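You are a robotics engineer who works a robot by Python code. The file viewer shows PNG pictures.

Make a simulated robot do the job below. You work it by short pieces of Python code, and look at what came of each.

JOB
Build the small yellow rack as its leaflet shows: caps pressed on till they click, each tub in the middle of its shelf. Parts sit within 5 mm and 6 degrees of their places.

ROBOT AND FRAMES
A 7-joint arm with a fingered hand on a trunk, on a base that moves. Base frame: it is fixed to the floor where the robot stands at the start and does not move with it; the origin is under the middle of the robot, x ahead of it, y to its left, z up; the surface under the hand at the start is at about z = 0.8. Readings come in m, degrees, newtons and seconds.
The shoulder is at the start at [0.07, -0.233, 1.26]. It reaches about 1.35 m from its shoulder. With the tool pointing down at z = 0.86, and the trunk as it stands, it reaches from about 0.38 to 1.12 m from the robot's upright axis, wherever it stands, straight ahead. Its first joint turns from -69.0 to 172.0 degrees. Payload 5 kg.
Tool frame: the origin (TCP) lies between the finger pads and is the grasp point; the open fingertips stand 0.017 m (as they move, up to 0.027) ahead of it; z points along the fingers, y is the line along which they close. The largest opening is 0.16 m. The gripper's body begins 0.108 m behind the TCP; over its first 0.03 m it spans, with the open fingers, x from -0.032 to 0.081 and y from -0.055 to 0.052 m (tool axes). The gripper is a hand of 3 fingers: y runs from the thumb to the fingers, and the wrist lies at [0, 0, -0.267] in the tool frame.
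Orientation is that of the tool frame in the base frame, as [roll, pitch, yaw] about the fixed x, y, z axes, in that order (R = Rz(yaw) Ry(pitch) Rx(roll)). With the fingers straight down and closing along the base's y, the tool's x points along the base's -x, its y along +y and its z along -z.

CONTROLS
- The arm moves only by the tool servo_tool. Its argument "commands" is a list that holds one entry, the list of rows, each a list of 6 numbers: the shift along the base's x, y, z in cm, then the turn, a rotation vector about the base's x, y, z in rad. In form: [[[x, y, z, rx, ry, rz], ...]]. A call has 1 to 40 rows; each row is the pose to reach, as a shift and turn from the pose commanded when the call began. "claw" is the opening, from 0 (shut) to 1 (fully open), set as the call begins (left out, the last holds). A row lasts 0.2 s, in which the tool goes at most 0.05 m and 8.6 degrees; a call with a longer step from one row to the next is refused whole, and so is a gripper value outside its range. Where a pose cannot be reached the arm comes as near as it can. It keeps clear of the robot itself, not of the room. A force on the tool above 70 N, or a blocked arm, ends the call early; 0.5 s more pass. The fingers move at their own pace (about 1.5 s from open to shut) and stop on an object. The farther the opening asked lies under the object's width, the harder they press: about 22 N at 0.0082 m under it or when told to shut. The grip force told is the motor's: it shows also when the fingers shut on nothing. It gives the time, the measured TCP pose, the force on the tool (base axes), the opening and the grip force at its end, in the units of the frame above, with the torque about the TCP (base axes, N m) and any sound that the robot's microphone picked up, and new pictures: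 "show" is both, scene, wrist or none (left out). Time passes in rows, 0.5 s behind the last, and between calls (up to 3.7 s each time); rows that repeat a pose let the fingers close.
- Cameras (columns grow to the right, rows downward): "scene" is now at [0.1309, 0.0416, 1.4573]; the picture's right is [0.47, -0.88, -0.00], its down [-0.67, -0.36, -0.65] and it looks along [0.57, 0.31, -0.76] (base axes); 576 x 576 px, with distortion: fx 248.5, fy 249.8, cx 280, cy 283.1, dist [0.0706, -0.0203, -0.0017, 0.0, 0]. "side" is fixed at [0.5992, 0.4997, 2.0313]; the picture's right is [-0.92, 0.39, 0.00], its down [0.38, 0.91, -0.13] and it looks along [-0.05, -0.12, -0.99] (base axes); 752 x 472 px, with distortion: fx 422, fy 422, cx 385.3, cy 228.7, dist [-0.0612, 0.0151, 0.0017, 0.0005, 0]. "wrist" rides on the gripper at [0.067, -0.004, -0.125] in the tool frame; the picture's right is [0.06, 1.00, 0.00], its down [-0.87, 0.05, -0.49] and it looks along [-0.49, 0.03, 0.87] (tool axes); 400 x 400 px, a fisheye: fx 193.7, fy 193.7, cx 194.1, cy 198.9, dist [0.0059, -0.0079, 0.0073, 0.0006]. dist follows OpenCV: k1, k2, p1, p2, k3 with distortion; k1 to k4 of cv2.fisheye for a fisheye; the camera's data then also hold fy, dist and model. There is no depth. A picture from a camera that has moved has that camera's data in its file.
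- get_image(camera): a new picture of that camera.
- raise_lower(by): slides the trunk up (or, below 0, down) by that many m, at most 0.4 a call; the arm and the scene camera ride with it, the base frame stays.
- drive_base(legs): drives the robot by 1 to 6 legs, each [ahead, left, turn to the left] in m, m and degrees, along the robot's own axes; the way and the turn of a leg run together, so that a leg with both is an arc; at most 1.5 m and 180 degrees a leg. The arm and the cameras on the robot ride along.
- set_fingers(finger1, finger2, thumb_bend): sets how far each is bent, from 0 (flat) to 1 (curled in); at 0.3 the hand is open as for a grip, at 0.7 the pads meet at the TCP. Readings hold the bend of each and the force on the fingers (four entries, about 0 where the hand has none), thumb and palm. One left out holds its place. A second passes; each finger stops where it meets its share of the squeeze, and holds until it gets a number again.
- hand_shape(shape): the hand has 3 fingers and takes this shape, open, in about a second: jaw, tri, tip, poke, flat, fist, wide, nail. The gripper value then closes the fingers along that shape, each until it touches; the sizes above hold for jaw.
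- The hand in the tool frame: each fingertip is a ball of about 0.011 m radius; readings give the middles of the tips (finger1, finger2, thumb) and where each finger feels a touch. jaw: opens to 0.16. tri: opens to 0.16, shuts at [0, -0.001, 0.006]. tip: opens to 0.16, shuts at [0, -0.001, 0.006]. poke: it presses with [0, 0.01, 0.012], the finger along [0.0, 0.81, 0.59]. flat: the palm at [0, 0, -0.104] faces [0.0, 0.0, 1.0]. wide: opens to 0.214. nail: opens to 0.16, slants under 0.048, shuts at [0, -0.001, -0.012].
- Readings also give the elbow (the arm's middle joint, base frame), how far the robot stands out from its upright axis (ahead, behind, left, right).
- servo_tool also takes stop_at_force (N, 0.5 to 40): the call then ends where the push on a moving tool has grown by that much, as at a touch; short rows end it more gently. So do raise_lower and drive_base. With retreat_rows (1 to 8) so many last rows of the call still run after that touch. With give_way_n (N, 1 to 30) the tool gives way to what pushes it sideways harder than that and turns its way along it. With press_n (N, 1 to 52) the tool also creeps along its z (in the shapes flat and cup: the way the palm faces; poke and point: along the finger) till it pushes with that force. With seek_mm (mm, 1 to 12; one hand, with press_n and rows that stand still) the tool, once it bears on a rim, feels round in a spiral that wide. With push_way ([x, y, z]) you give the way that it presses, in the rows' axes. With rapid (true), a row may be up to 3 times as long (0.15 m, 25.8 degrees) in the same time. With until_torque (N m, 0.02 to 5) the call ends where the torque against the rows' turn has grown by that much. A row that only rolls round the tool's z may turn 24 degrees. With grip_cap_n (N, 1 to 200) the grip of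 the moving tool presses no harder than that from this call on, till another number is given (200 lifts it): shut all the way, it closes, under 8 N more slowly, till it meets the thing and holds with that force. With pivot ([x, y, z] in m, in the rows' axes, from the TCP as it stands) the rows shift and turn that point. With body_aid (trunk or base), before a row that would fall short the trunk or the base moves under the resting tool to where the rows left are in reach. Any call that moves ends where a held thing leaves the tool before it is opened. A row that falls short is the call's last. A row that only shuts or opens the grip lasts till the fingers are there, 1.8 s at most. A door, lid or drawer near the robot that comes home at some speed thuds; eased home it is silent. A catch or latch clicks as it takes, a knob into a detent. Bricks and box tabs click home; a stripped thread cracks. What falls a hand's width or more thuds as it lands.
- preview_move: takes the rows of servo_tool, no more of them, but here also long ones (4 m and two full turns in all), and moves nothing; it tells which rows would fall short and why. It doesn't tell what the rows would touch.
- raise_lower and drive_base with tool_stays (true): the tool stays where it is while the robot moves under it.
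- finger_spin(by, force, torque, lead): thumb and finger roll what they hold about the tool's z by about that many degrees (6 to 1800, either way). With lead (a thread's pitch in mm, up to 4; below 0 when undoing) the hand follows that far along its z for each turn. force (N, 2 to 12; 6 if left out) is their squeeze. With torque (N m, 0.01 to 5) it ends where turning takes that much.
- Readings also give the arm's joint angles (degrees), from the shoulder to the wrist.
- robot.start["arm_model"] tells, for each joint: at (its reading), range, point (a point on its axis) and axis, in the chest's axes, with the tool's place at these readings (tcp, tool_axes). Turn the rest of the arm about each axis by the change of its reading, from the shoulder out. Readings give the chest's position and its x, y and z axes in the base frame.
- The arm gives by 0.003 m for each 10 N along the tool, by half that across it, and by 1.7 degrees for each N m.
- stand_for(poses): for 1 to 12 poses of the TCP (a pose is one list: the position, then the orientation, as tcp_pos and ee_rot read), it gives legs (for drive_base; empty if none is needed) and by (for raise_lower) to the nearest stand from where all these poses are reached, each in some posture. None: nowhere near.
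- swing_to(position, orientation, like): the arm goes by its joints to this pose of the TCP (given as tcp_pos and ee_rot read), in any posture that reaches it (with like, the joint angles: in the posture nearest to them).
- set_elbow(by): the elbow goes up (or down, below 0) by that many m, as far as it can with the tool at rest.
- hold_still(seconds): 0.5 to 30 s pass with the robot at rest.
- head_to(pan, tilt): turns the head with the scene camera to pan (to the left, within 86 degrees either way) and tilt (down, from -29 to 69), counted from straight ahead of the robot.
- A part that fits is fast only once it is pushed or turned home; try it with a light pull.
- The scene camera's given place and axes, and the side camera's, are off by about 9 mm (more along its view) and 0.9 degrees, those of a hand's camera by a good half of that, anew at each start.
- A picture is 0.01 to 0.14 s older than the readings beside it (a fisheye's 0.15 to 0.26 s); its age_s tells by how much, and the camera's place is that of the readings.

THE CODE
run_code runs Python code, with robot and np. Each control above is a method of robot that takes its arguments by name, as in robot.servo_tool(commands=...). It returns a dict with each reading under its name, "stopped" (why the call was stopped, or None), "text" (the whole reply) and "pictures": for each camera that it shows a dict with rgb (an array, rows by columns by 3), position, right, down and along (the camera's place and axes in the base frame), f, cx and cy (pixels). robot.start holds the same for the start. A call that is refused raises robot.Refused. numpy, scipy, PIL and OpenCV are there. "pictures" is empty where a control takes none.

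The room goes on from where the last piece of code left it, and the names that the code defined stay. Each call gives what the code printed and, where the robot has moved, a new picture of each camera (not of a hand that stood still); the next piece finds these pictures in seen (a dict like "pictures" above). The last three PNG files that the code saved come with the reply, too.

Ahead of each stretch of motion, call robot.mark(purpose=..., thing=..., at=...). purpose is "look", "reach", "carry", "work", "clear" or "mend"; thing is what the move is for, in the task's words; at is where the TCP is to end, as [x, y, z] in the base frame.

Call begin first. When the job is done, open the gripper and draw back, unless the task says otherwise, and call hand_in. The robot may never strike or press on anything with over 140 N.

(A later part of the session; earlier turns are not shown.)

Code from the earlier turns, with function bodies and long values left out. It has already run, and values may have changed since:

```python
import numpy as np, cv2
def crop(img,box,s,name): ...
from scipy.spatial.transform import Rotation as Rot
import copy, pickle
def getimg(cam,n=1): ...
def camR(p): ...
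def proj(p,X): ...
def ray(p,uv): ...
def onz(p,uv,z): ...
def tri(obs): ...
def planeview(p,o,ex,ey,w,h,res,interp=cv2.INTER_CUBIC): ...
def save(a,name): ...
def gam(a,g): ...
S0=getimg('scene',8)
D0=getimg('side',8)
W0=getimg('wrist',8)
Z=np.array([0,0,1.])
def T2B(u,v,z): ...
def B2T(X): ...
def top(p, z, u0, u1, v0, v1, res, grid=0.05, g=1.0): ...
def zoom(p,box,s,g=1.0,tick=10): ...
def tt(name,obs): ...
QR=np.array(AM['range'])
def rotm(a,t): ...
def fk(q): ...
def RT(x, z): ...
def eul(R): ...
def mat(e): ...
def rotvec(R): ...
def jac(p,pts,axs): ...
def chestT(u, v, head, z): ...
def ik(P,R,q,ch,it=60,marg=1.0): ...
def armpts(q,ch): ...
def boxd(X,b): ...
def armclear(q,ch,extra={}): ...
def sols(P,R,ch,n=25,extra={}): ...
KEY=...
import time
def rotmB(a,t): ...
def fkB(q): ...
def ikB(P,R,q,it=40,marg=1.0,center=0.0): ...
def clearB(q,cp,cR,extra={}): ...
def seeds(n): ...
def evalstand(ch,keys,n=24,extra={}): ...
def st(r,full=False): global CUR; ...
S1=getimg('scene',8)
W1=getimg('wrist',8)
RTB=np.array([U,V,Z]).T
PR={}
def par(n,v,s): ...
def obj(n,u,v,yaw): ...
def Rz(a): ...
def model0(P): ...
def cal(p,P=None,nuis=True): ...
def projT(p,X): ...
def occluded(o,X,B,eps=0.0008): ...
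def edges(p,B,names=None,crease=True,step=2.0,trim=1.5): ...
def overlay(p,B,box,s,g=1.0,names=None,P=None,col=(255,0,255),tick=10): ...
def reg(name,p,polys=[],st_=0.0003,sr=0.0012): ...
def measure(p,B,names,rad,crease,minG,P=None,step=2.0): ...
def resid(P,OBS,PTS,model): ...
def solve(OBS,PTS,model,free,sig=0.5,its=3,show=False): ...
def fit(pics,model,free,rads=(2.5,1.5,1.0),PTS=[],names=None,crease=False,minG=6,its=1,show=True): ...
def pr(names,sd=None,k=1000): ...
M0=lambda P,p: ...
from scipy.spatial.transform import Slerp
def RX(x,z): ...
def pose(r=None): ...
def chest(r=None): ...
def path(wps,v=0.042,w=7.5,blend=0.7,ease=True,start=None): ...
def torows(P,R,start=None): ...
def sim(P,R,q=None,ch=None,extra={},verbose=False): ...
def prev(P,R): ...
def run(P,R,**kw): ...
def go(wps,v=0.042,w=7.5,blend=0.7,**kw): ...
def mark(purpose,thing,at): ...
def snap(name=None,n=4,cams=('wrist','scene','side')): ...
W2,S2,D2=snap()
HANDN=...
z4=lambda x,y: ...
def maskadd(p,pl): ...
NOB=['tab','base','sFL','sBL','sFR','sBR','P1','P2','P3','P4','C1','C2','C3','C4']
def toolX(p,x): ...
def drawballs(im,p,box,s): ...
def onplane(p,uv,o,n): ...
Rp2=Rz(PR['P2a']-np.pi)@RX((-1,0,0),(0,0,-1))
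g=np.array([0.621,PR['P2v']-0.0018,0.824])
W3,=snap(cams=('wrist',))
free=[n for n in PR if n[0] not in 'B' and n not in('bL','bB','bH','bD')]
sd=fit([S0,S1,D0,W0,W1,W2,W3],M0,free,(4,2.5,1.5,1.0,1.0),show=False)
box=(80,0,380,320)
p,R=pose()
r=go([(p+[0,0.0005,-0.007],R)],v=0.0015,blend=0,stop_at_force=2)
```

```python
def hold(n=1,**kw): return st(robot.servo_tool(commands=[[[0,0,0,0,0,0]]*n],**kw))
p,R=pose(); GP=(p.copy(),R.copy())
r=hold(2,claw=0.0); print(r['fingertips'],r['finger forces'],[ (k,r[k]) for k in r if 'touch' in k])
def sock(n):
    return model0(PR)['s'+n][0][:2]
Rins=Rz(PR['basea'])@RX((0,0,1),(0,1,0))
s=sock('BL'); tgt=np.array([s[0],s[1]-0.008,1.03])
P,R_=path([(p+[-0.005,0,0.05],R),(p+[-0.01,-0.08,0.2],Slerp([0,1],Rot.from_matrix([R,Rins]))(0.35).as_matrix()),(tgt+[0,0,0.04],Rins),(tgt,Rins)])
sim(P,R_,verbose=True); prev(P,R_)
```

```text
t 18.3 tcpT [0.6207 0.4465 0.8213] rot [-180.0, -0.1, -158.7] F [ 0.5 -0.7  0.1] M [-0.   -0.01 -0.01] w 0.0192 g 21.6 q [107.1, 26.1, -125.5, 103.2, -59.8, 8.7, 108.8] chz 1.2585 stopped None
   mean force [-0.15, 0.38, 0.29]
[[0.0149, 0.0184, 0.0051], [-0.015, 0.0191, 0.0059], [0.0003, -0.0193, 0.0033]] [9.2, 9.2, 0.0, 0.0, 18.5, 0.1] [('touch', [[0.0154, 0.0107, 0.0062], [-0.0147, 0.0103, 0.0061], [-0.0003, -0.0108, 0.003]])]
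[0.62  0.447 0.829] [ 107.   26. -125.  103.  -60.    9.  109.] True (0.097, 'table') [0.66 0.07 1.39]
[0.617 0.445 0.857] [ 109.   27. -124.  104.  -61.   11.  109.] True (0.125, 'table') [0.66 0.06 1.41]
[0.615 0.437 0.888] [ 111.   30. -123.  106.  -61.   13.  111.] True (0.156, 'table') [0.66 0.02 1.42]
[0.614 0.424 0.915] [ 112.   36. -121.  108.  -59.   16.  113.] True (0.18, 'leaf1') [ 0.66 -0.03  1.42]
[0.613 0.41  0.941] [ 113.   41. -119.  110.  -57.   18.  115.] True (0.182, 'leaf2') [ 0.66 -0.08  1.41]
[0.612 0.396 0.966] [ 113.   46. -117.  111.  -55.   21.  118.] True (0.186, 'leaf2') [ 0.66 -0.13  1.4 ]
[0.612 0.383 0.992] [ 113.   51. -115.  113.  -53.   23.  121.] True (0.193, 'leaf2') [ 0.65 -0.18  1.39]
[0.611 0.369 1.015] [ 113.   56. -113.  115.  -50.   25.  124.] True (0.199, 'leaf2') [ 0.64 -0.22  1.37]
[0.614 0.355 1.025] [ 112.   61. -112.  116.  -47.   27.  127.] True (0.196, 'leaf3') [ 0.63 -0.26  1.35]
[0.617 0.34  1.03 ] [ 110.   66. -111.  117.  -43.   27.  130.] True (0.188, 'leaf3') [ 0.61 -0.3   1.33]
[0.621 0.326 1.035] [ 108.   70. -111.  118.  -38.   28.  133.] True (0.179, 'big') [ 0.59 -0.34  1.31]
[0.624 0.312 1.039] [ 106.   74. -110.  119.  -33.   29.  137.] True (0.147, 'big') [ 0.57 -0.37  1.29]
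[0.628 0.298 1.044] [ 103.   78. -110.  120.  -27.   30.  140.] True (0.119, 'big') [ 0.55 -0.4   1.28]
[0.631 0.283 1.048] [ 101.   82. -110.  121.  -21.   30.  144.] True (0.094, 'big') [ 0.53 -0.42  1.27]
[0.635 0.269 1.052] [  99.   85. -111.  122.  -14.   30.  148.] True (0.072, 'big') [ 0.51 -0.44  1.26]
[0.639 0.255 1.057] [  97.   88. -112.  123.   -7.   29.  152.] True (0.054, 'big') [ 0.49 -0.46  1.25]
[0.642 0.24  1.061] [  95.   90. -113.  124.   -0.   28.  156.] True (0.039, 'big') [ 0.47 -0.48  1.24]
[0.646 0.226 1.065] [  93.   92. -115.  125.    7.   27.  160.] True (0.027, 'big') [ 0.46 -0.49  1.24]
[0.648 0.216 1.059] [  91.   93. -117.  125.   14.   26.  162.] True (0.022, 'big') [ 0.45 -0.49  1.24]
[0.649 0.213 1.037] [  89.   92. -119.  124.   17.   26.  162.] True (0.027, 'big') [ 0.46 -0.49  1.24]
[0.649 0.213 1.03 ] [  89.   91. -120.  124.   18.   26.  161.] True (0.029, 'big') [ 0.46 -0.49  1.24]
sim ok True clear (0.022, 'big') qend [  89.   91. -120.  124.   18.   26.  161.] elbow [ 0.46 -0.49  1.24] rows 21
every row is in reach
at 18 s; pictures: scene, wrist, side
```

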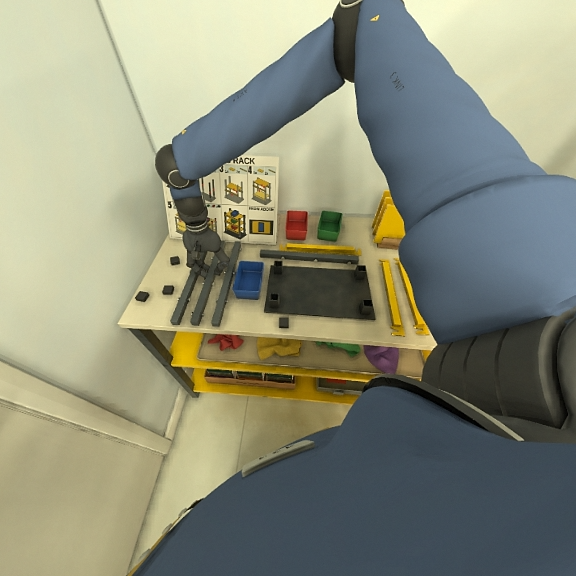

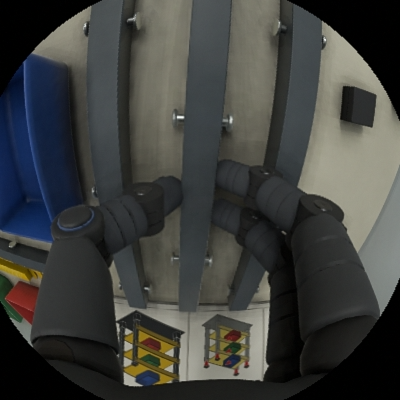

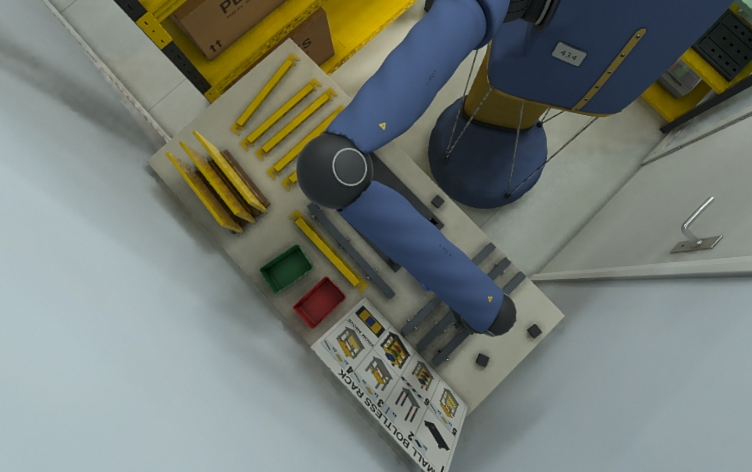

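```python
def family(p,R,ch=None,n=150,extra={},show=True,sortk=2):
    ch=chest() if ch is None else ch; cp,cR=ch
    q,ok=ikB(np.tile(cR.T@(RTB@p-cp),(n,1)),np.tile(cR.T@RTB@R,(n,1,1)),seeds(n),40); q=q[ok]
    if not len(q): print('none'); return []
    c,nm=clearB(q,cp,cR,extra); el=B2T(fkB(q)[2][:,3]@cR.T+cp); m=np.minimum(q-QR[:,0],QR[:,1]-q).min(1)
    o=np.argsort(el[:,sortk]); out=[]
    for i in o:
        if all(np.abs(q[i]-x[0]).max()>9 for x in out):
            out.append((q[i],c[i],nm[i],m[i],el[i]))
            if show: print('  ',q[i].round(0),'cl %.3f %s m %d'%(c[i],nm[i],m[i]),el[i].round(2))
    return out
for n in ('BL','FL','BR','FR'):
    s=sock(n); print(n); family(np.array([s[0],s[1]-0.008,0.99]),Rins)
```

```text
BL
   [  3.  22.  37. 118. -83.  14. 134.] cl -0.036 table m 1 [ 0.3  -0.19  0.75]
   [ -3.  30.  30. 119. -69.  18. 136.] cl -0.019 table m 14 [ 0.3  -0.28  0.78]
   [ -8.  38.  25. 120. -57.  21. 139.] cl 0.005 table m 23 [ 0.3  -0.34  0.82]
   [-14.  49.  18. 121. -41.  25. 142.] cl 0.051 table m 23 [ 0.32 -0.42  0.9 ]
   [-18.  55.  15. 121. -31.  26. 145.] cl 0.064 big m 22 [ 0.34 -0.45  0.95]
   [-22.  66.   9. 122. -15.  27. 149.] cl 0.028 big m 22 [ 0.37 -0.49  1.03]
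   [-26.  77.   2. 122.   2.  28. 154.] cl 0.018 big m 18 [ 0.41 -0.5   1.13]
   [-25.  83.  -5. 122.  12.  27. 156.] cl 0.025 big m 15 [ 0.44 -0.49  1.18]
   [-17.  87. -16. 122.  17.  27. 158.] cl 0.032 big m 14 [ 0.46 -0.48  1.2 ]
   [ -0.  88. -35. 122.  20.  27. 158.] cl 0.037 big m 13 [ 0.47 -0.48  1.22]
   [ 14.  89. -49. 122.  20.  27. 159.] cl 0.038 big m 13 [ 0.47 -0.48  1.22]
   [ 30.  89. -66. 121.  21.  27. 159.] cl 0.040 big m 13 [ 0.47 -0.48  1.22]
   [ 39.  89. -75. 121.  21.  27. 159.] cl 0.040 big m 13 [ 0.47 -0.47  1.23]
   [ 52.  89. -88. 121.  22.  27. 159.] cl 0.041 big m 13 [ 0.47 -0.47  1.23]
   [ 61.  89. -98. 121.  22.  27. 159.] cl 0.041 big m 13 [ 0.47 -0.47  1.23]
   [  78.   89. -115.  121.   22.   27.  159.] cl 0.043 big m 12 [ 0.47 -0.47  1.23]
   [  90.   89. -127.  121.   23.   27.  159.] cl 0.044 big m 12 [ 0.48 -0.47  1.23]
   [ 101.   88. -138.  121.   23.   27.  159.] cl 0.045 big m 8 [ 0.48 -0.47  1.24]
FL
   [ -7.  14.  42. 136. -83.  15. 139.] cl 0.035 table m 1 [ 0.18 -0.19  0.72]
   [-21.  32.  29. 136. -54.  18. 141.] cl 0.070 table m 7 [ 0.19 -0.37  0.81]
   [-26.  39.  26. 136. -45.  18. 141.] cl 0.083 table m 7 [ 0.2  -0.42  0.86]
   [-30.  45.  23. 136. -35.  19. 142.] cl 0.052 big m 7 [ 0.22 -0.46  0.91]
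   [-42.  65.  17. 137.  -8.  19. 144.] cl -0.013 big m 7 [ 0.31 -0.53  1.06]
   [-54.  77.  17. 137.   9.  19. 146.] cl -0.012 big m 7 [ 0.38 -0.53  1.16]
   [  99.   95. -142.  137.   21.   19.  147.] cl 0.008 big m 4 [ 0.43 -0.51  1.22]
   [  73.   93. -119.  137.   24.   19.  147.] cl 0.016 big m 7 [ 0.44 -0.5   1.24]
   [  63.   93. -109.  137.   24.   19.  147.] cl 0.018 big m 7 [ 0.44 -0.5   1.24]
   [ 51.  93. -97. 137.  25.  19. 147.] cl 0.020 big m 7 [ 0.45 -0.49  1.25]
   [ 41.  93. -88. 137.  26.  19. 148.] cl 0.022 big m 7 [ 0.45 -0.49  1.25]
   [ 31.  93. -78. 137.  26.  19. 148.] cl 0.024 big m 7 [ 0.45 -0.49  1.25]
   [ 22.  93. -69. 137.  27.  19. 148.] cl 0.026 big m 7 [ 0.45 -0.49  1.25]
   [  6.  93. -55. 136.  28.  19. 148.] cl 0.030 big m 7 [ 0.46 -0.49  1.26]
   [ -4.  94. -45. 136.  29.  19. 148.] cl 0.033 big m 7 [ 0.46 -0.48  1.27]
   [-19.  95. -32. 136.  32.  19. 148.] cl 0.042 big m 7 [ 0.47 -0.47  1.28]
   [-38. 101. -18. 136.  40.  18. 149.] cl 0.076 big m 7 [ 0.51 -0.44  1.31]
   [-53. 117. -17. 136.  62.  17. 150.] cl 0.136 table m 7 [ 0.59 -0.32  1.38]
BR
   [ 159.  141. -125.  107.  -83.   43.  124.] cl 0.064 table m 1 [ 0.23 -0.42  0.86]
   [-21.  39.  55. 107. -83.  43. 124.] cl 0.064 table m 1 [ 0.23 -0.42  0.86]
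   [-33.  45.  52. 109. -66.  49. 128.] cl 0.030 big m 17 [ 0.21 -0.48  0.93]
   [-40.  49.  51. 110. -56.  52. 131.] cl -0.000 big m 25 [ 0.2  -0.52  0.98]
   [ 132.  128. -129.  111.  -45.   54.  135.] cl -0.024 big m 17 [ 0.2  -0.54  1.02]
   [-48.  52.  51. 111. -45.  54. 135.] cl -0.025 big m 18 [ 0.2  -0.54  1.02]
   [-60.  57.  51. 112. -27.  57. 142.] cl -0.051 big m 6 [ 0.21 -0.57  1.09]
   [ 113.  120. -128.  112.  -17.   58.  146.] cl -0.061 big m 18 [ 0.22 -0.58  1.14]
   [ 104.  117. -126.  112.   -6.   58.  151.] cl -0.066 big m 20 [ 0.23 -0.58  1.18]
   [  93.  114. -123.  112.    8.   58.  157.] cl -0.065 big m 15 [ 0.26 -0.58  1.23]
   [  81.  111. -118.  112.   20.   57.  161.] cl -0.058 big m 10 [ 0.29 -0.57  1.27]
   [  66.  108. -110.  111.   32.   56.  166.] cl -0.045 big m 5 [ 0.32 -0.56  1.3 ]
   [  57.  107. -105.  111.   38.   55.  169.] cl -0.035 big m 3 [ 0.34 -0.55  1.32]
   [ 47. 106. -99. 111.  44.  54. 171.] cl -0.025 big m 1 [ 0.36 -0.54  1.34]
FR
   [-32.  28.  65. 123. -83.  46. 127.] cl 0.102 big m 1 [ 0.1  -0.41  0.84]
   [-40.  32.  62. 124. -72.  49. 128.] cl 0.055 big m 12 [ 0.07 -0.46  0.89]
   [ 134.  146. -120.  124.  -64.   51.  130.] cl 0.024 big m 1 [ 0.06 -0.49  0.93]
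   [-53.  37.  59. 125. -53.  52. 132.] cl -0.008 big m 12 [ 0.06 -0.52  0.99]
   [-61.  41.  57. 125. -42.  54. 134.] cl -0.036 big m 5 [ 0.06 -0.55  1.04]
   [ 109.  135. -124.  125.  -28.   55.  138.] cl -0.062 big m 12 [ 0.08 -0.58  1.11]
   [ 100.  131. -124.  126.  -16.   56.  141.] cl -0.076 big m 16 [ 0.1  -0.59  1.17]
   [  93.  128. -123.  126.   -6.   56.  144.] cl -0.081 big m 18 [ 0.12 -0.6   1.22]
   [  82.  124. -122.  126.    7.   56.  147.] cl -0.081 big m 18 [ 0.16 -0.6   1.28]
   [  65.  119. -117.  126.   24.   55.  152.] cl -0.066 big m 18 [ 0.23 -0.58  1.34]
   [  54.  116. -112.  125.   34.   55.  154.] cl -0.052 big m 17 [ 0.27 -0.57  1.37]
   [  38.  114. -104.  125.   45.   53.  157.] cl -0.027 big m 15 [ 0.32 -0.54  1.4 ]
   [ 29. 113. -99. 125.  51.  53. 158.] cl -0.011 big m 13 [ 0.35 -0.53  1.41]
   [  9. 112. -87. 124.  63.  51. 161.] cl 0.026 big m 11 [ 0.41 -0.49  1.43]
   [-26. 114. -68. 123.  83.  46. 164.] cl 0.104 big m 1 [ 0.5  -0.41  1.43]
   [ -2. 112. -81. 124.  69.  49. 162.] cl 0.047 big m 10 [ 0.44 -0.47  1.43]
at 18 s; pictures: none, as the robot has not moved
```

```python
KEY.update({'insBL':((0.65,0.21,0.99),(0,0,1),(0,1,0)),'insFL':((0.508,0.21,0.99),(0,0,1),(0,1,0)),'insBR':((0.65,-0.07,0.99),(0,0,1),(0,1,0)),'insFR':((0.508,-0.07,0.99),(0,0,1),(0,1,0)),
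 'P3':((0.57,0.506,0.82),(1,0,0),(0,0,-1)),'P4':((0.727,0.13,0.82),(0,-1,0),(0,0,-1)),
 'bk1a':((0.66,0.079,0.90),(0,-1,0),(1,0,0)),'bk1b':((0.66,0.079,0.90),(0,1,0),(1,0,0)),'fr1a':((0.505,0.079,0.90),(0,-1,0),(-1,0,0)),'fr1b':((0.505,0.079,0.90),(0,1,0),(-1,0,0))})
def worst(ch,k,n=40):
    cp,cR=ch; q,ok=ikB(np.tile(cR.T@(T2B(*KEY[k][0])-cp),(n,1)),np.tile(cR.T@RT(*KEY[k][1:]),(n,1,1)),seeds(n),30); q=q[ok]
    if not len(q): return np.nan
    return B2T(fkB(q)[2][:,3]@cR.T+cp)[:,1].min()
keys=['P3','P4','insFL','insBR','insFR','bk1a','bk1b','bk3b','fr1a','fr1b','fr3a','beam5','shL','shR','shplR','shplR3','tubin','cap']
print(' '*17,' '.join('%6s'%k for k in keys))
for u in (-0.2,-0.1,0.0):
  for v in (0.24,0.32):
    for h in (15,30,45):
      sc=np.array([evalstand(chestT(u,v,h,z),keys,30)[0] for z in (1.26,1.45)])
      print('%17s'%str((u,v,h)),' '.join('%4d/%d'%(x,i) for x,i in zip(sc.max(0),sc.argmax(0))),[round(float(worst(chestT(u,v,h,1.26),k)),2) for k in('insFL','insBR','insFR')])
```

```text
P3     P4  insFL  insBR  insFR   bk1a   bk1b   bk3b   fr1a   fr1b   fr3a  beam5    shL    shR  shplR shplR3  tubin    cap
 (-0.2, 0.24, 15)   20/0   20/1   20/0   20/0   20/0   20/1   20/0   18/1  -50/0  -50/0  -50/0   20/1   18/0  -50/0   20/0   20/0   18/1   12/0 [-0.45, -0.46, -0.51]
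 (-0.2, 0.24, 30)   20/0   20/1   20/0   20/0   20/0   20/1   20/1   12/1  -50/0  -50/0  -50/0   20/0   20/0  -50/0   20/0   20/0   14/1   14/1 [-0.44, -0.45, -0.48]
 (-0.2, 0.24, 45)   20/1   20/0   20/0   20/0    5/0    6/1   20/1    8/1  -50/0  -50/0    1/1   20/0   20/0  -50/0   20/1   20/0   11/1   14/1 [-0.41, -0.41, -0.44]
 (-0.2, 0.32, 15)   20/0   20/1   20/0   20/0   20/0   20/0   20/0   18/1  -50/0  -50/0  -50/0   20/0   20/0  -50/0   20/0   20/0   18/1   14/1 [-0.39, -0.39, -0.44]
 (-0.2, 0.32, 30)   20/1   20/0   20/0   20/1   20/0   20/1   20/1   13/1  -50/0  -50/0  -50/0   20/0   20/0  -50/0   20/0   20/0   15/1   14/1 [-0.37, -0.37, -0.41]
 (-0.2, 0.32, 45)   20/1   20/0   20/0   20/0   13/0   15/0   20/1   10/1    2/0    1/0    2/1   20/0   20/0  -50/0   19/1   20/1   12/1   14/0 [-0.35, -0.33, -0.36]
 (-0.1, 0.24, 15)   20/1   20/1   20/1   20/0   20/0   14/1   20/1    7/1  -50/0  -50/0  -50/0   20/0   14/1  -50/0   20/0   20/0   10/1   12/0 [-0.47, -0.5, -0.53]
 (-0.1, 0.24, 30)   20/0   20/1   20/1   20/0   20/0   14/1   20/1    2/1  -50/0  -50/0    4/1   20/0   20/0  -50/0   20/0   20/0    7/1   14/1 [-0.45, -0.48, -0.49]
 (-0.1, 0.24, 45)   20/1   20/0   20/1   14/0   10/0   13/1   20/1  -50/0    1/0    1/0   10/1   20/0   20/0  -50/0   13/0   20/1    4/1   14/0 [-0.41, -0.43, -0.44]
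 (-0.1, 0.32, 15)   20/1   20/1   20/0   20/0   20/0   20/1   20/1    7/1  -50/0  -50/0  -50/0   20/0   20/1  -50/0   20/0   20/0   10/1   14/0 [-0.42, -0.43, -0.45]
 (-0.1, 0.32, 30)   20/1   20/1   20/1   20/0   19/0   20/1   20/1    2/1    1/0    1/0    4/1   20/0   20/0  -50/0   20/1   20/0    7/1   14/0 [-0.4, -0.4, -0.41]
 (-0.1, 0.32, 45)   20/1   20/0   16/0   14/0   11/1   19/1   20/1  -50/0    2/0    3/0    9/1   20/0   20/0  -50/0   15/0   18/1    6/1   14/0 [-0.36, -0.36, -0.36]
  (0.0, 0.24, 15)   20/0   20/1   20/1   20/0   20/1    8/1   20/1  -50/0  -50/0  -50/0    1/0   20/0    8/1   12/1   20/0   20/0    4/1   11/0 [-0.5, -0.52, -0.53]
  (0.0, 0.24, 30)   20/0   20/1   20/1   20/0   20/0    9/1   20/1  -50/0  -50/0  -50/0    5/0   20/0   11/0   18/0   20/0   20/1    1/1   14/0 [-0.48, -0.49, -0.49]
  (0.0, 0.24, 45)   16/1   20/1   20/1   11/1   11/0    9/1   19/1  -50/0    5/0    3/0    9/0   20/0   18/1   18/1   11/0   11/1  -50/0   14/0 [-0.44, -0.44, -0.43]
  (0.0, 0.32, 15)   20/0   20/1   20/1   20/0   20/0   15/1   20/1  -50/0  -50/0  -50/0    2/0   20/0   11/1    0/0   20/0   20/0    4/1   14/0 [-0.44, -0.44, -0.45]
  (0.0, 0.32, 30)   19/0   20/0   20/1   20/0   19/0   16/1   20/1  -50/0  -50/0  -50/0    6/0   20/0   20/1    0/0   20/0   20/1    2/1   14/0 [-0.39, -0.41, -0.41]
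  (0.0, 0.32, 45)   20/1   20/1   13/1   11/1    6/1   11/1   17/1  -50/0    1/0    1/0   15/0   20/0   14/1    6/0    8/0   15/1    2/1    7/0 [-0.36, -0.36, -0.35]
at 18 s; pictures: none, as the robot has not moved
```

```python
p,R=pose()
mark('carry','post',tgt)
r=go([(p+[-0.002,0,0.03],R,0.02),(p+[-0.015,-0.02,0.13],R)]); print(r['finger forces'],r['touch'])
W4,=snap(cams=('wrist',))
r=st(robot.drive_base(legs=[[0.015,0.187,-9.8]],tool_stays=True)); print(r['robot x, y, heading'],B2T(np.array(r['chest position'])),B2T(np.array(r['elbow'])))
W5,S5,D5=snap()
p,R=pose()
P,R_=path([(p+[-0.0,-0.07,0.08],Slerp([0,1],Rot.from_matrix([R,Rins]))(0.35).as_matrix()),(tgt+[0,0,0.03],Rins),(tgt,Rins)])
sim(P,R_); prev(P,R_)
```

```text
t 20.1 tcpT [0.6058 0.4264 0.9535] rot [179.9, 0.0, -158.7] F [-0.2 -0.7 -2.3] M [ 0.01 -0.01 -0.01] w 0.0192 g 22.2 q [116.5, 29.5, -121.3, 109.4, -66.1, 15.6, 111.1] chz 1.2608 stopped None
[9.2, 9.5, 0.0, 0.1, 18.7, 0.0] [[0.0161, 0.0106, 0.0058], [-0.0148, 0.011, 0.0057], [0.0, -0.0107, 0.0036]]
t 24.7 tcpT [0.6047 0.4296 0.9509] rot [180.0, 0.2, -158.7] F [ 0.6  0.4 -1.5] M [ 0.01 -0.04  0.03] w 0.0192 g 22.1 q [118.8, 33.5, -125.4, 108.7, -65.1, 16.1, 95.9] chz 1.2589 stopped None
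[-0.2452, 0.2201, 45.7] [-0.1448  0.2887  1.2589] [0.5259 0.0343 1.4736]
sim ok True clear (0.129, 'stand') qend [  85.   87. -113.  108.   17.   46.  167.] elbow [ 0.3  -0.38  1.24] rows 19
every row is in reach
at 25 s; pictures: scene, wrist, side
```

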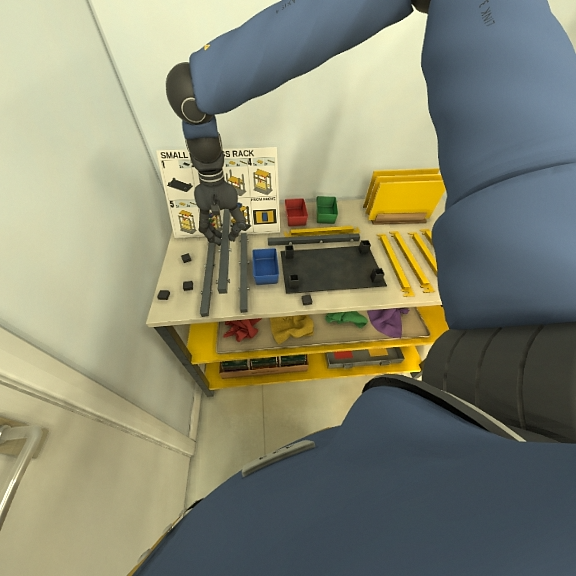

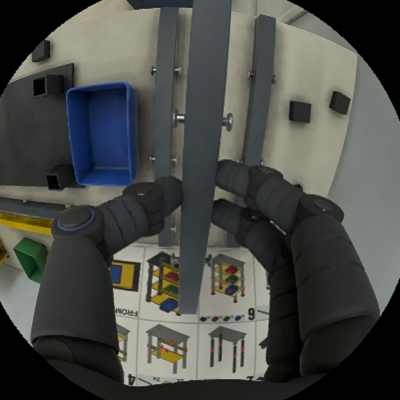

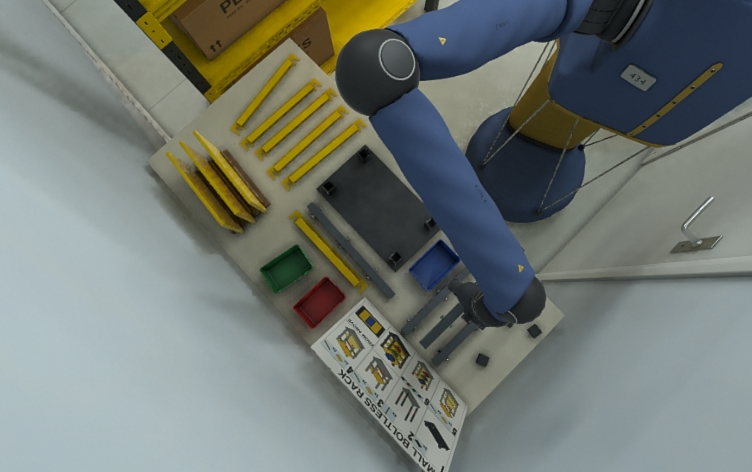

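```python
r=run(P,R_); print(B2T(np.array(r['elbow'])),r['touch'])
W6,S6,D6=snap()
```

```text
t 28.9 tcpT [0.649  0.2111 1.0308] rot [-124.7, -89.8, 56.1] F [ 0.5 -0.6 -2.6] M [-0.02  0.01  0.04] w 0.0192 g 22.2 q [82.1, 87.5, -109.4, 108.3, 16.4, 46.0, 167.0] chz 1.2608 stopped None
[ 0.2995 -0.3757  1.2409] [[0.0157, 0.0105, 0.0062], [-0.0153, 0.0108, 0.0062], [-0.0009, -0.0109, 0.0042]]
at 29 s; pictures: scene, wrist, side
```

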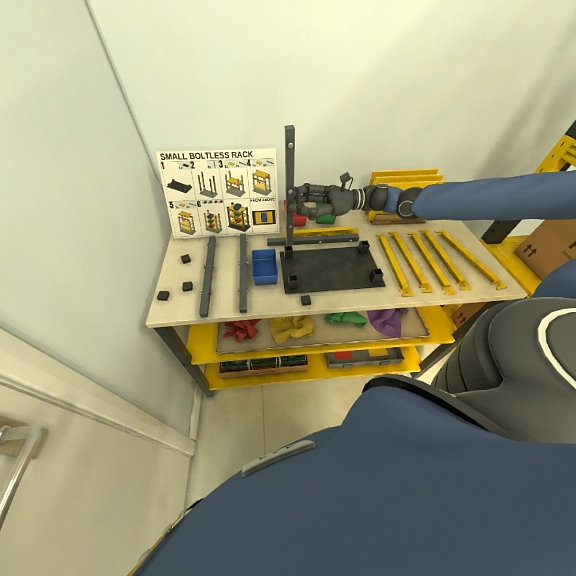

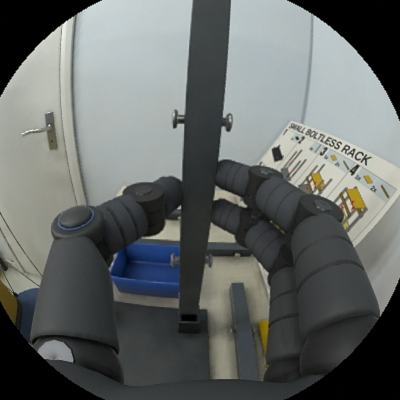

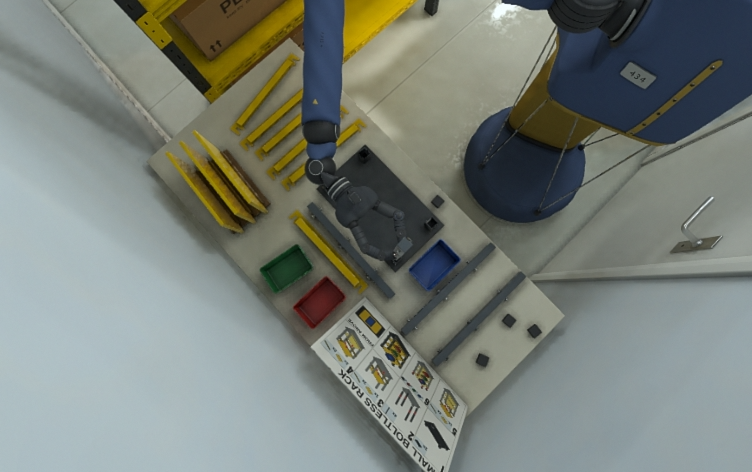

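```python
def rv(a,b,c): return Rot.from_rotvec([a,b,c]).as_matrix()
def newheld(n,t,r=(0,0,0)):
    for i in range(3): par(f'{n}h{i}',t[i],0.004); par(f'{n}h{i+3}',r[i],0.05)
def heldpose(P,n,ps):
    o,R=ps; return o+R@np.array([P[f'{n}h{i}'] for i in range(3)]),R@rv(*[P[f'{n}h{i}'] for i in (3,4,5)])
STATE={'gone':set(),'held':None,'up':[]}
TUB0={'Tb':(0.585,0.307,0),'Tr':(0.897,0.163,0),'Tg':(0.899,0.025,-0.1)}
def model(P,p):
    B=model0(P); S=p.get('S',{'gone':set(),'held':None,'up':[]})
    for n,(u,v,a) in TUB0.items(): B[n]=(np.array([u,v,P['zt']+0.024]),Rz(a),np.array([0.066,0.043,0.025]))
    for n in S['gone']: B.pop(n,None)
    if S['held'] and S['held'][0]=='P':
        c,R=heldpose(P,S['held'],p['pose']); B['H']=(c,R,np.array([P['pL'],P['pW'],P['pW']])/2)
    for n in S['up']:
        c=B['s'+n][0]; R=rv(P[n+'tu'],P[n+'tv'],0)@Rz(P['basea']); b=np.array([c[0]+P[n+'du'],c[1]+P[n+'dv'],P['zt']+P['baseH']+P[n+'dz']])
        B['U'+n]=(b+R[:,2]*P['pL']/2,R,np.array([P['pW'],P['pW'],P['pL']])/2)
    return B
def armmask(p,rh=1.0):
    # mask the arm and hand in a fixed camera, from the readings
    q=cal(p); pts,_=armpts(p['q'],p['ch']); o,R=p['pose']; m=p['mask']; tips=p['tips']; segs=[(pts[1],pts[3],0.11,0.1),(pts[3],pts[4],0.085,0.06),(pts[4],pts[5],0.06,0.06),(pts[5],o-0.13*R[:,2],0.055,0.065),(o+R@[0.03,0,-0.14],o+R@[0.075,0,-0.13],0.03,0.03)]
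    for t in tips:
        s=np.sign(t[1]); pip=np.array([t[0],s*(0.053+0.35*abs(t[1])),-0.055]); segs+=[(o+R@t,o+R@pip,0.015,0.024),(o+R@pip,o+R@[t[0],s*0.04,-0.11],0.02,0.02)]
    c=B2T(q['position']); ax=B2T(q['along'])
    for a,b,ra,rb in segs:
        for t in np.linspace(0,1,25):
            X=a+(b-a)*t; d=(X-c)@ax
            if d<0.05 or d/np.linalg.norm(X-c)<0.45: continue
            uv=projT(q,X); cv2.circle(m,(int(uv[0]),int(uv[1])),int((ra+(rb-ra)*t)*rh/d*p['f']*(np.linalg.norm(X-c)/d)**0.7+2),1,-1)
HANDC=[[(25,400),(30,290),(45,215),(105,192),(135,178),(178,172),(186,195),(150,243),(112,262),(118,330),(130,400)],[(258,400),(265,285),(206,222),(212,158),(235,155),(285,168),(350,203),(388,290),(388,400)],[(0,375),(400,375),(400,400),(0,400)]]
def regs(name,p,names,polys=[]):
    reg(name,p,list(polys)+(HANDC if p['cam']=='wrist' else [])); p['S']=copy.deepcopy(STATE); p['own']=True; p['names']=names
    if p['cam']!='wrist': armmask(p)
STATE['gone'].add('P2'); STATE['held']='P2'; newheld('P2',(0.0245,0,0.0055))
NB=[n for n in NOB if n!='P2']+['H']
NW=[n for n in NB if n!='tab']
regs('W4',W4,NW); regs('W5',W5,NW); regs('W6',W6,NW); regs('S5',S5,NB,[[(440,0),(576,0),(576,576),(430,576)]]); regs('S6',S6,NB,[[(430,380),(490,295),(576,295),(576,576),(430,576)]]); regs('D6',D6,NB)
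for p in (S0,S1,D0,W0,W1,W2,W3): p['state']=0
CAL=[S0,S1,D0,W0,W1,W2,W3,W4,W5,W6,S5,S6,D6]
def freeof(pics,extra=()):
    ids=[p['id'] for p in pics]
    return [n for n in PR if (('_' in n and n.split('_')[0] in ids) or ('_' not in n and n[0]!='B' and n not in('bL','bB','bH','bD'))) or n in extra]
t0=time.time(); sd=fit(CAL,model,freeof(CAL),(4,3,2,1.5,1.0,1.0),show=False); print(time.time()-t0)
pr([n for n in freeof(CAL) if '_' not in n],sd)
for p in CAL:
    if p['cam']!='side': pr([f"{p['id']}_{i}" for i in range(6)])
def ov(p,box,s,g=0.7,tick=10): return overlay(p,model(PR,p),box,s,g,tick=tick)
save(ov(W6,(100,230,290,390),7,0.6),'a.png'); save(ov(S6,(230,110,400,320),6),'b.png');save(ov(W4,(20,0,380,330),4),'c.png')
c,R=heldpose(PR,'P2',pose()); print('bottom',c-R[:,0]*PR['pL']/2,'axis',R[:,0],'sock',sock('BL'),PR['zt']+PR['sH'])
```

```text
18.40914750099182
scene0=-3.7±1.2  scene1=-2.6±0.9  scene2=-5.5±1.5  scene3=-4.3±1.1  scene4=-3.9±1.5  scene5=-3.7±1.7  side0=4.5±2.1  side1=-2.9±2.6  side2=4.2±1.4  side3=2.1±1.7  side4=4.9±1.8  side5=-8.9±2.0  wrist0=-1.9±0.8  wrist1=-2.1±0.5  wrist2=11.0±1.1  wrist3=-5.0±1.0  wrist4=0.9±1.2  wrist5=3.2±1.9  zt=800.5±0.9  tabu=705.9±1.4  tabv=80.7±1.0  taba=7.5±2.0  tabL=591.0±0.7  tabW=1197.5±1.5  baseu=581.3±1.3  basev=79.6±0.8  basea=7.2±2.1  baseL=199.7±0.3  baseW=340.0±0.5  baseH=6.4±0.4  su=70.9±0.3  sv=140.4±0.3  sW=26.2±0.4  sH=46.2±0.4  pL=359.0±0.5  pW=21.5±0.0  P1u=599.3±0.9  P1v=387.1±0.8  P1a=8.0±2.1  P2u=598.1±0.9  P2v=449.2±0.8  P2a=3148.6±2.2  P3u=594.8±0.8  P3v=506.9±0.9  P3a=8.8±2.2  P4u=729.4±1.3  P4v=115.0±1.0  P4a=-1585.1±2.2  cW=28.4±0.2  cH=14.0±0.3  C1u=669.2±0.9  C1v=598.2±1.0  C1a=399.0±26.8  C2u=536.5±0.7  C2v=572.5±0.9  C2a=101.3±7.8  C3u=504.2±0.7  C3v=644.1±0.9  C3a=-117.7±14.1  C4u=446.4±1.1  C4v=184.0±0.8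  C4a=64.1±17.7  P2h0=21.9±1.1  P2h3=-2.0±16.4  P2h1=-0.1±0.8  P2h4=-19.4±1.9  P2h2=10.0±0.9  P2h5=1.9±2.1
S0_0=0.1  S0_1=-0.0  S0_2=0.1  S0_3=-0.0  S0_4=-0.0  S0_5=-0.7
S1_0=-0.0  S1_1=0.0  S1_2=-0.1  S1_3=-0.0  S1_4=-0.0  S1_5=-0.1
W0_0=-0.0  W0_1=0.3  W0_2=-0.0  W0_3=-1.6  W0_4=-0.9  W0_5=0.1
W1_0=0.0  W1_1=0.0  W1_2=-0.2  W1_3=0.5  W1_4=0.6  W1_5=-1.0
W2_0=-0.2  W2_1=-0.0  W2_2=0.9  W2_3=-0.5  W2_4=-2.5  W2_5=-0.6
W3_0=-0.4  W3_1=0.4  W3_2=-0.7  W3_3=-0.5  W3_4=-0.4  W3_5=-0.3
W4_0=-0.6  W4_1=-0.4  W4_2=0.6  W4_3=0.3  W4_4=0.2  W4_5=0.9
W5_0=0.8  W5_1=-0.3  W5_2=-0.5  W5_3=1.8  W5_4=2.3  W5_5=0.4
W6_0=0.4  W6_1=0.0  W6_2=-0.0  W6_3=-0.1  W6_4=0.7  W6_5=0.5
S5_0=-0.0  S5_1=-0.0  S5_2=0.0  S5_3=0.1  S5_4=-0.1  S5_5=0.3
S6_0=-0.0  S6_1=-0.0  S6_2=0.0  S6_3=-0.1  S6_4=0.1  S6_5=0.5
bottom [0.648  0.2173 0.8732] axis [0.0046 0.0214 0.9998] sock [0.6512 0.2205] 0.8466693526004113
at 29 s; pictures: a.png, b.png, c.png
```

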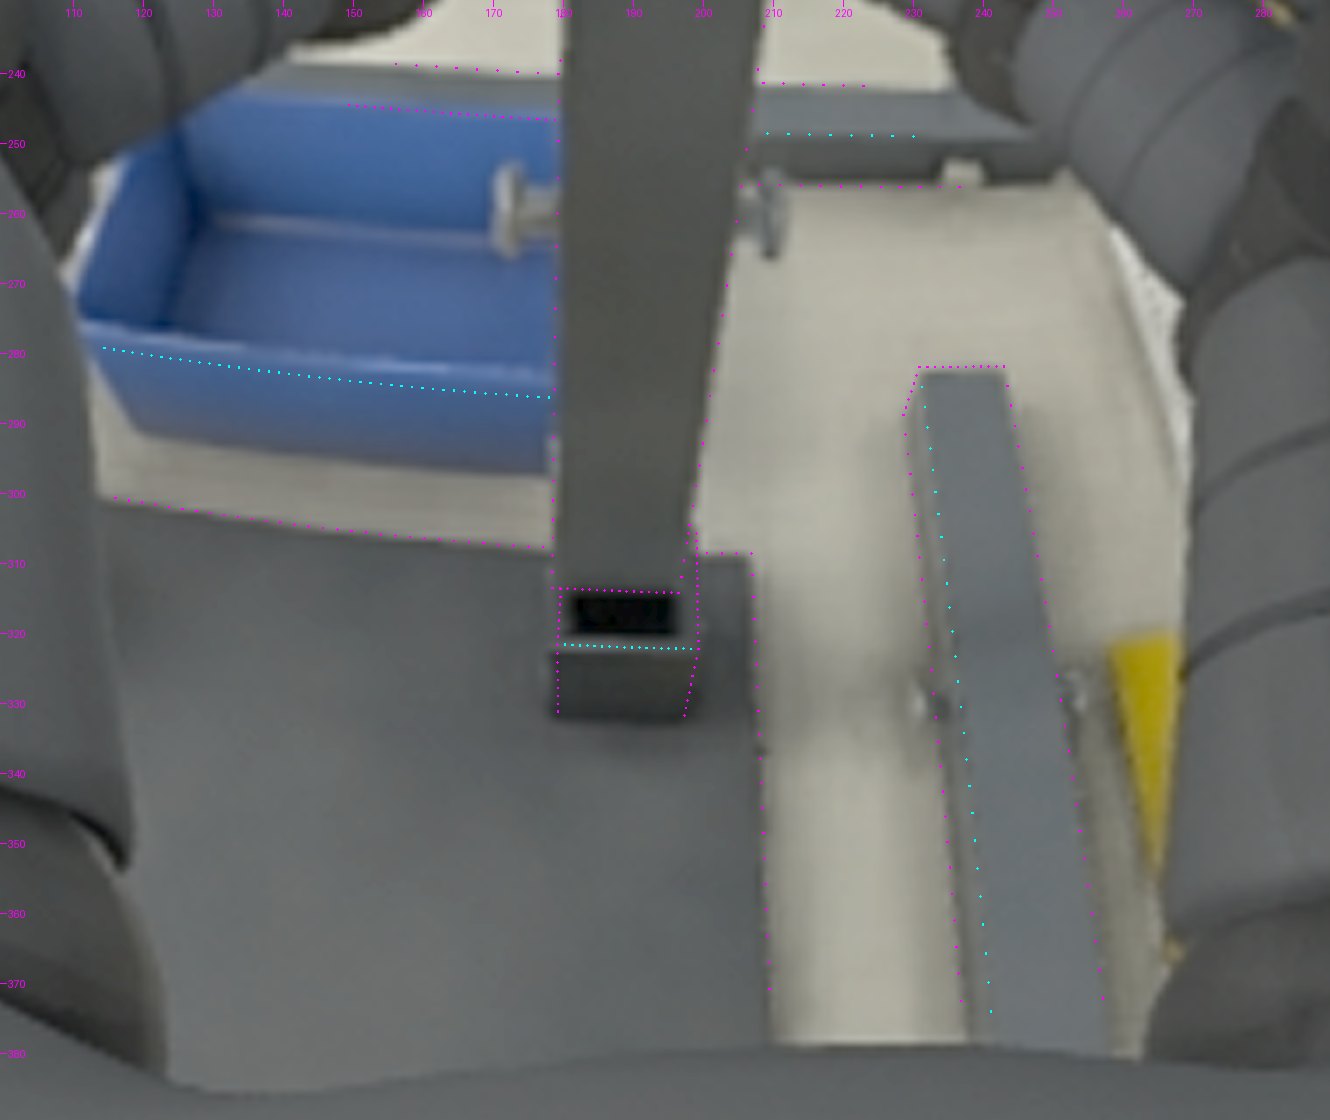

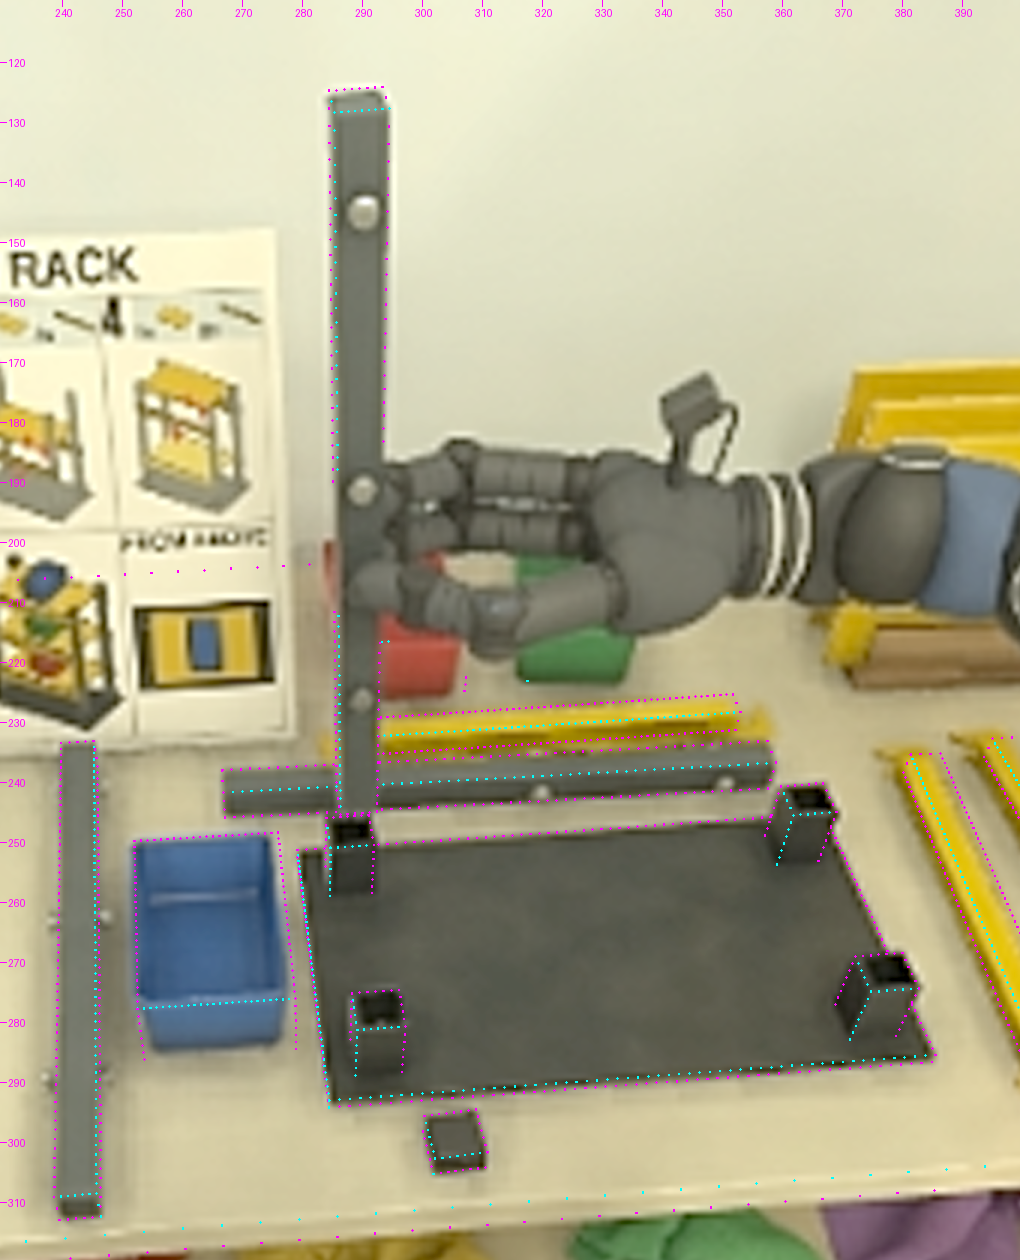

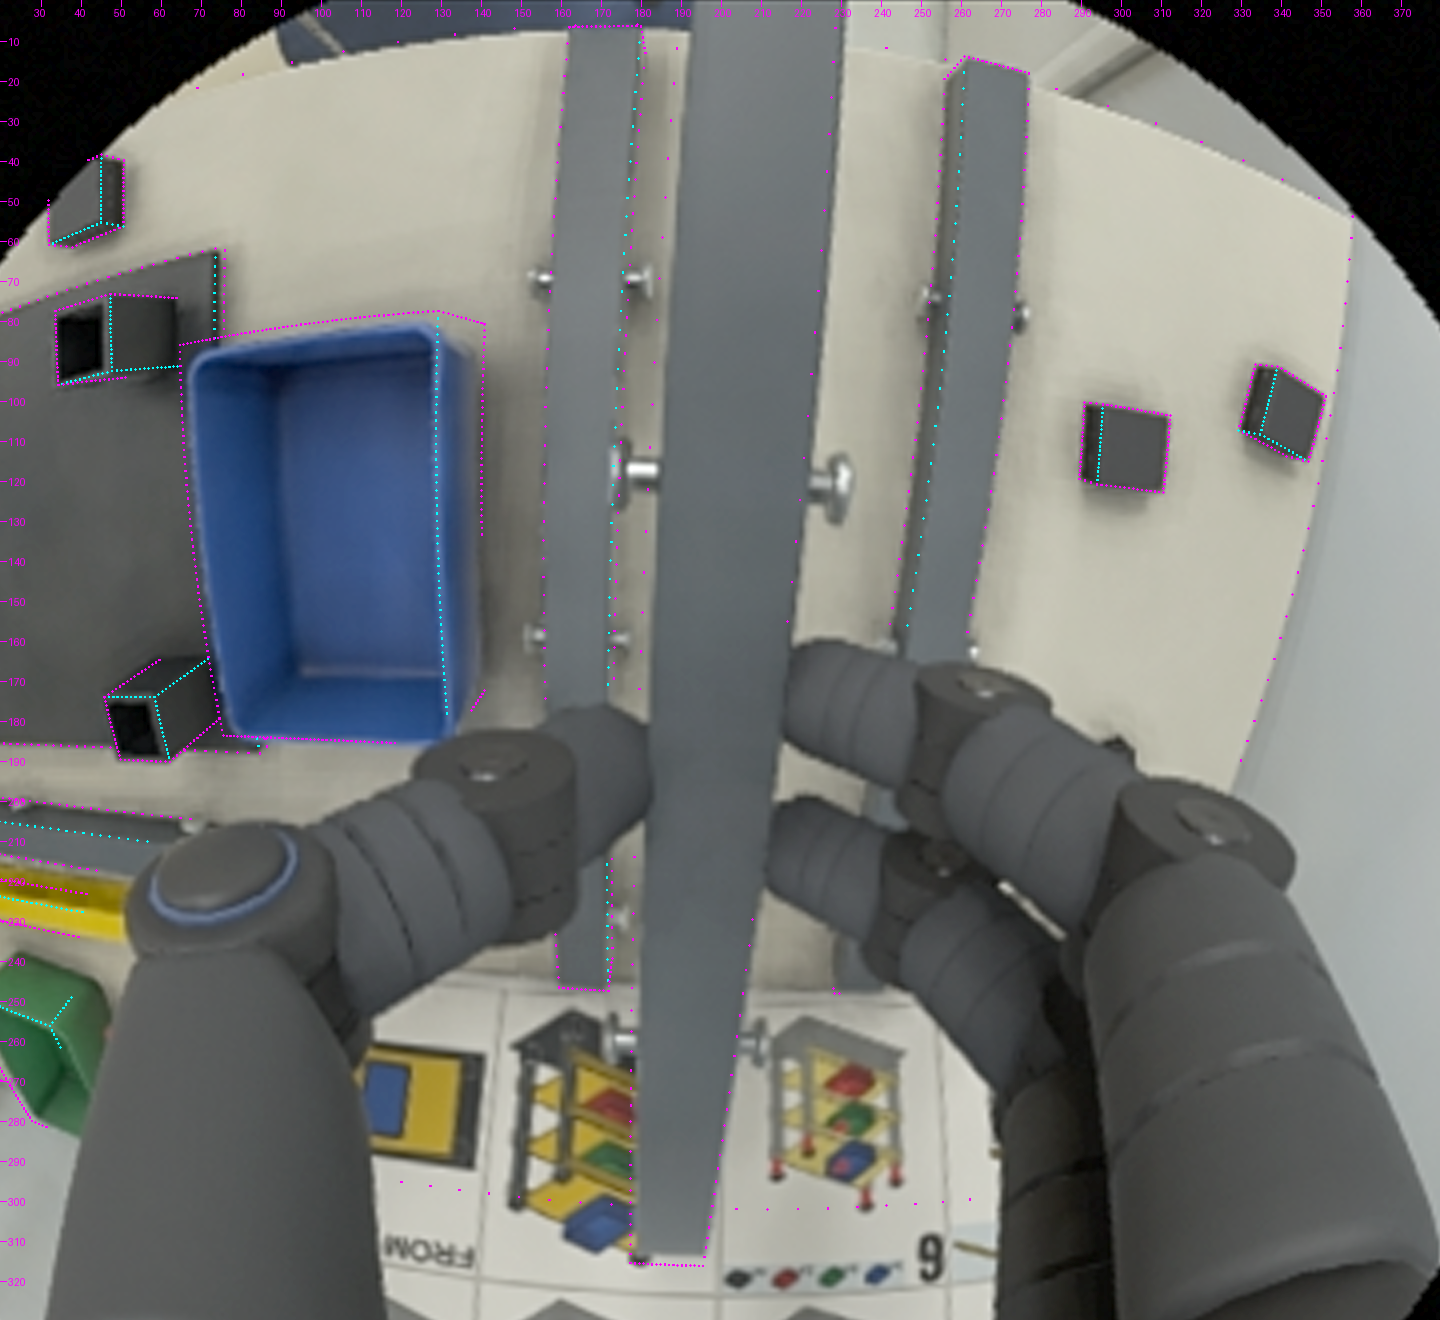

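```python
r=robot.get_image(camera='wrist'); print(r['text'][:600]); print(r.keys())
o,R=W3['pose']; 
def camtool(p):
    o,R=p['pose']; return (B2T(p['position'])-o)@R, R.T@RTB.T@camR(p).T
for p in (W2,W3,W4,W5,W6): t,Rc=camtool(p); print(t,rotvec(Rc))
```

```text
taken
dict_keys(['stopped', 'text', 'taken', 'pictures'])
[ 0.0661 -0.0038 -0.1246] [-0.4115 -0.3869  1.4714]
[ 0.0668 -0.0016 -0.1252] [-0.4089 -0.387   1.4718]
[ 0.0668 -0.0026 -0.1223] [-0.4102 -0.3853  1.4715]
[ 0.0663 -0.0057 -0.1242] [-0.4124 -0.3876  1.4728]
[ 0.0661 -0.0048 -0.1235] [-0.4094 -0.3873  1.4714]
at 29 s; pictures: none, as the robot has not moved
```

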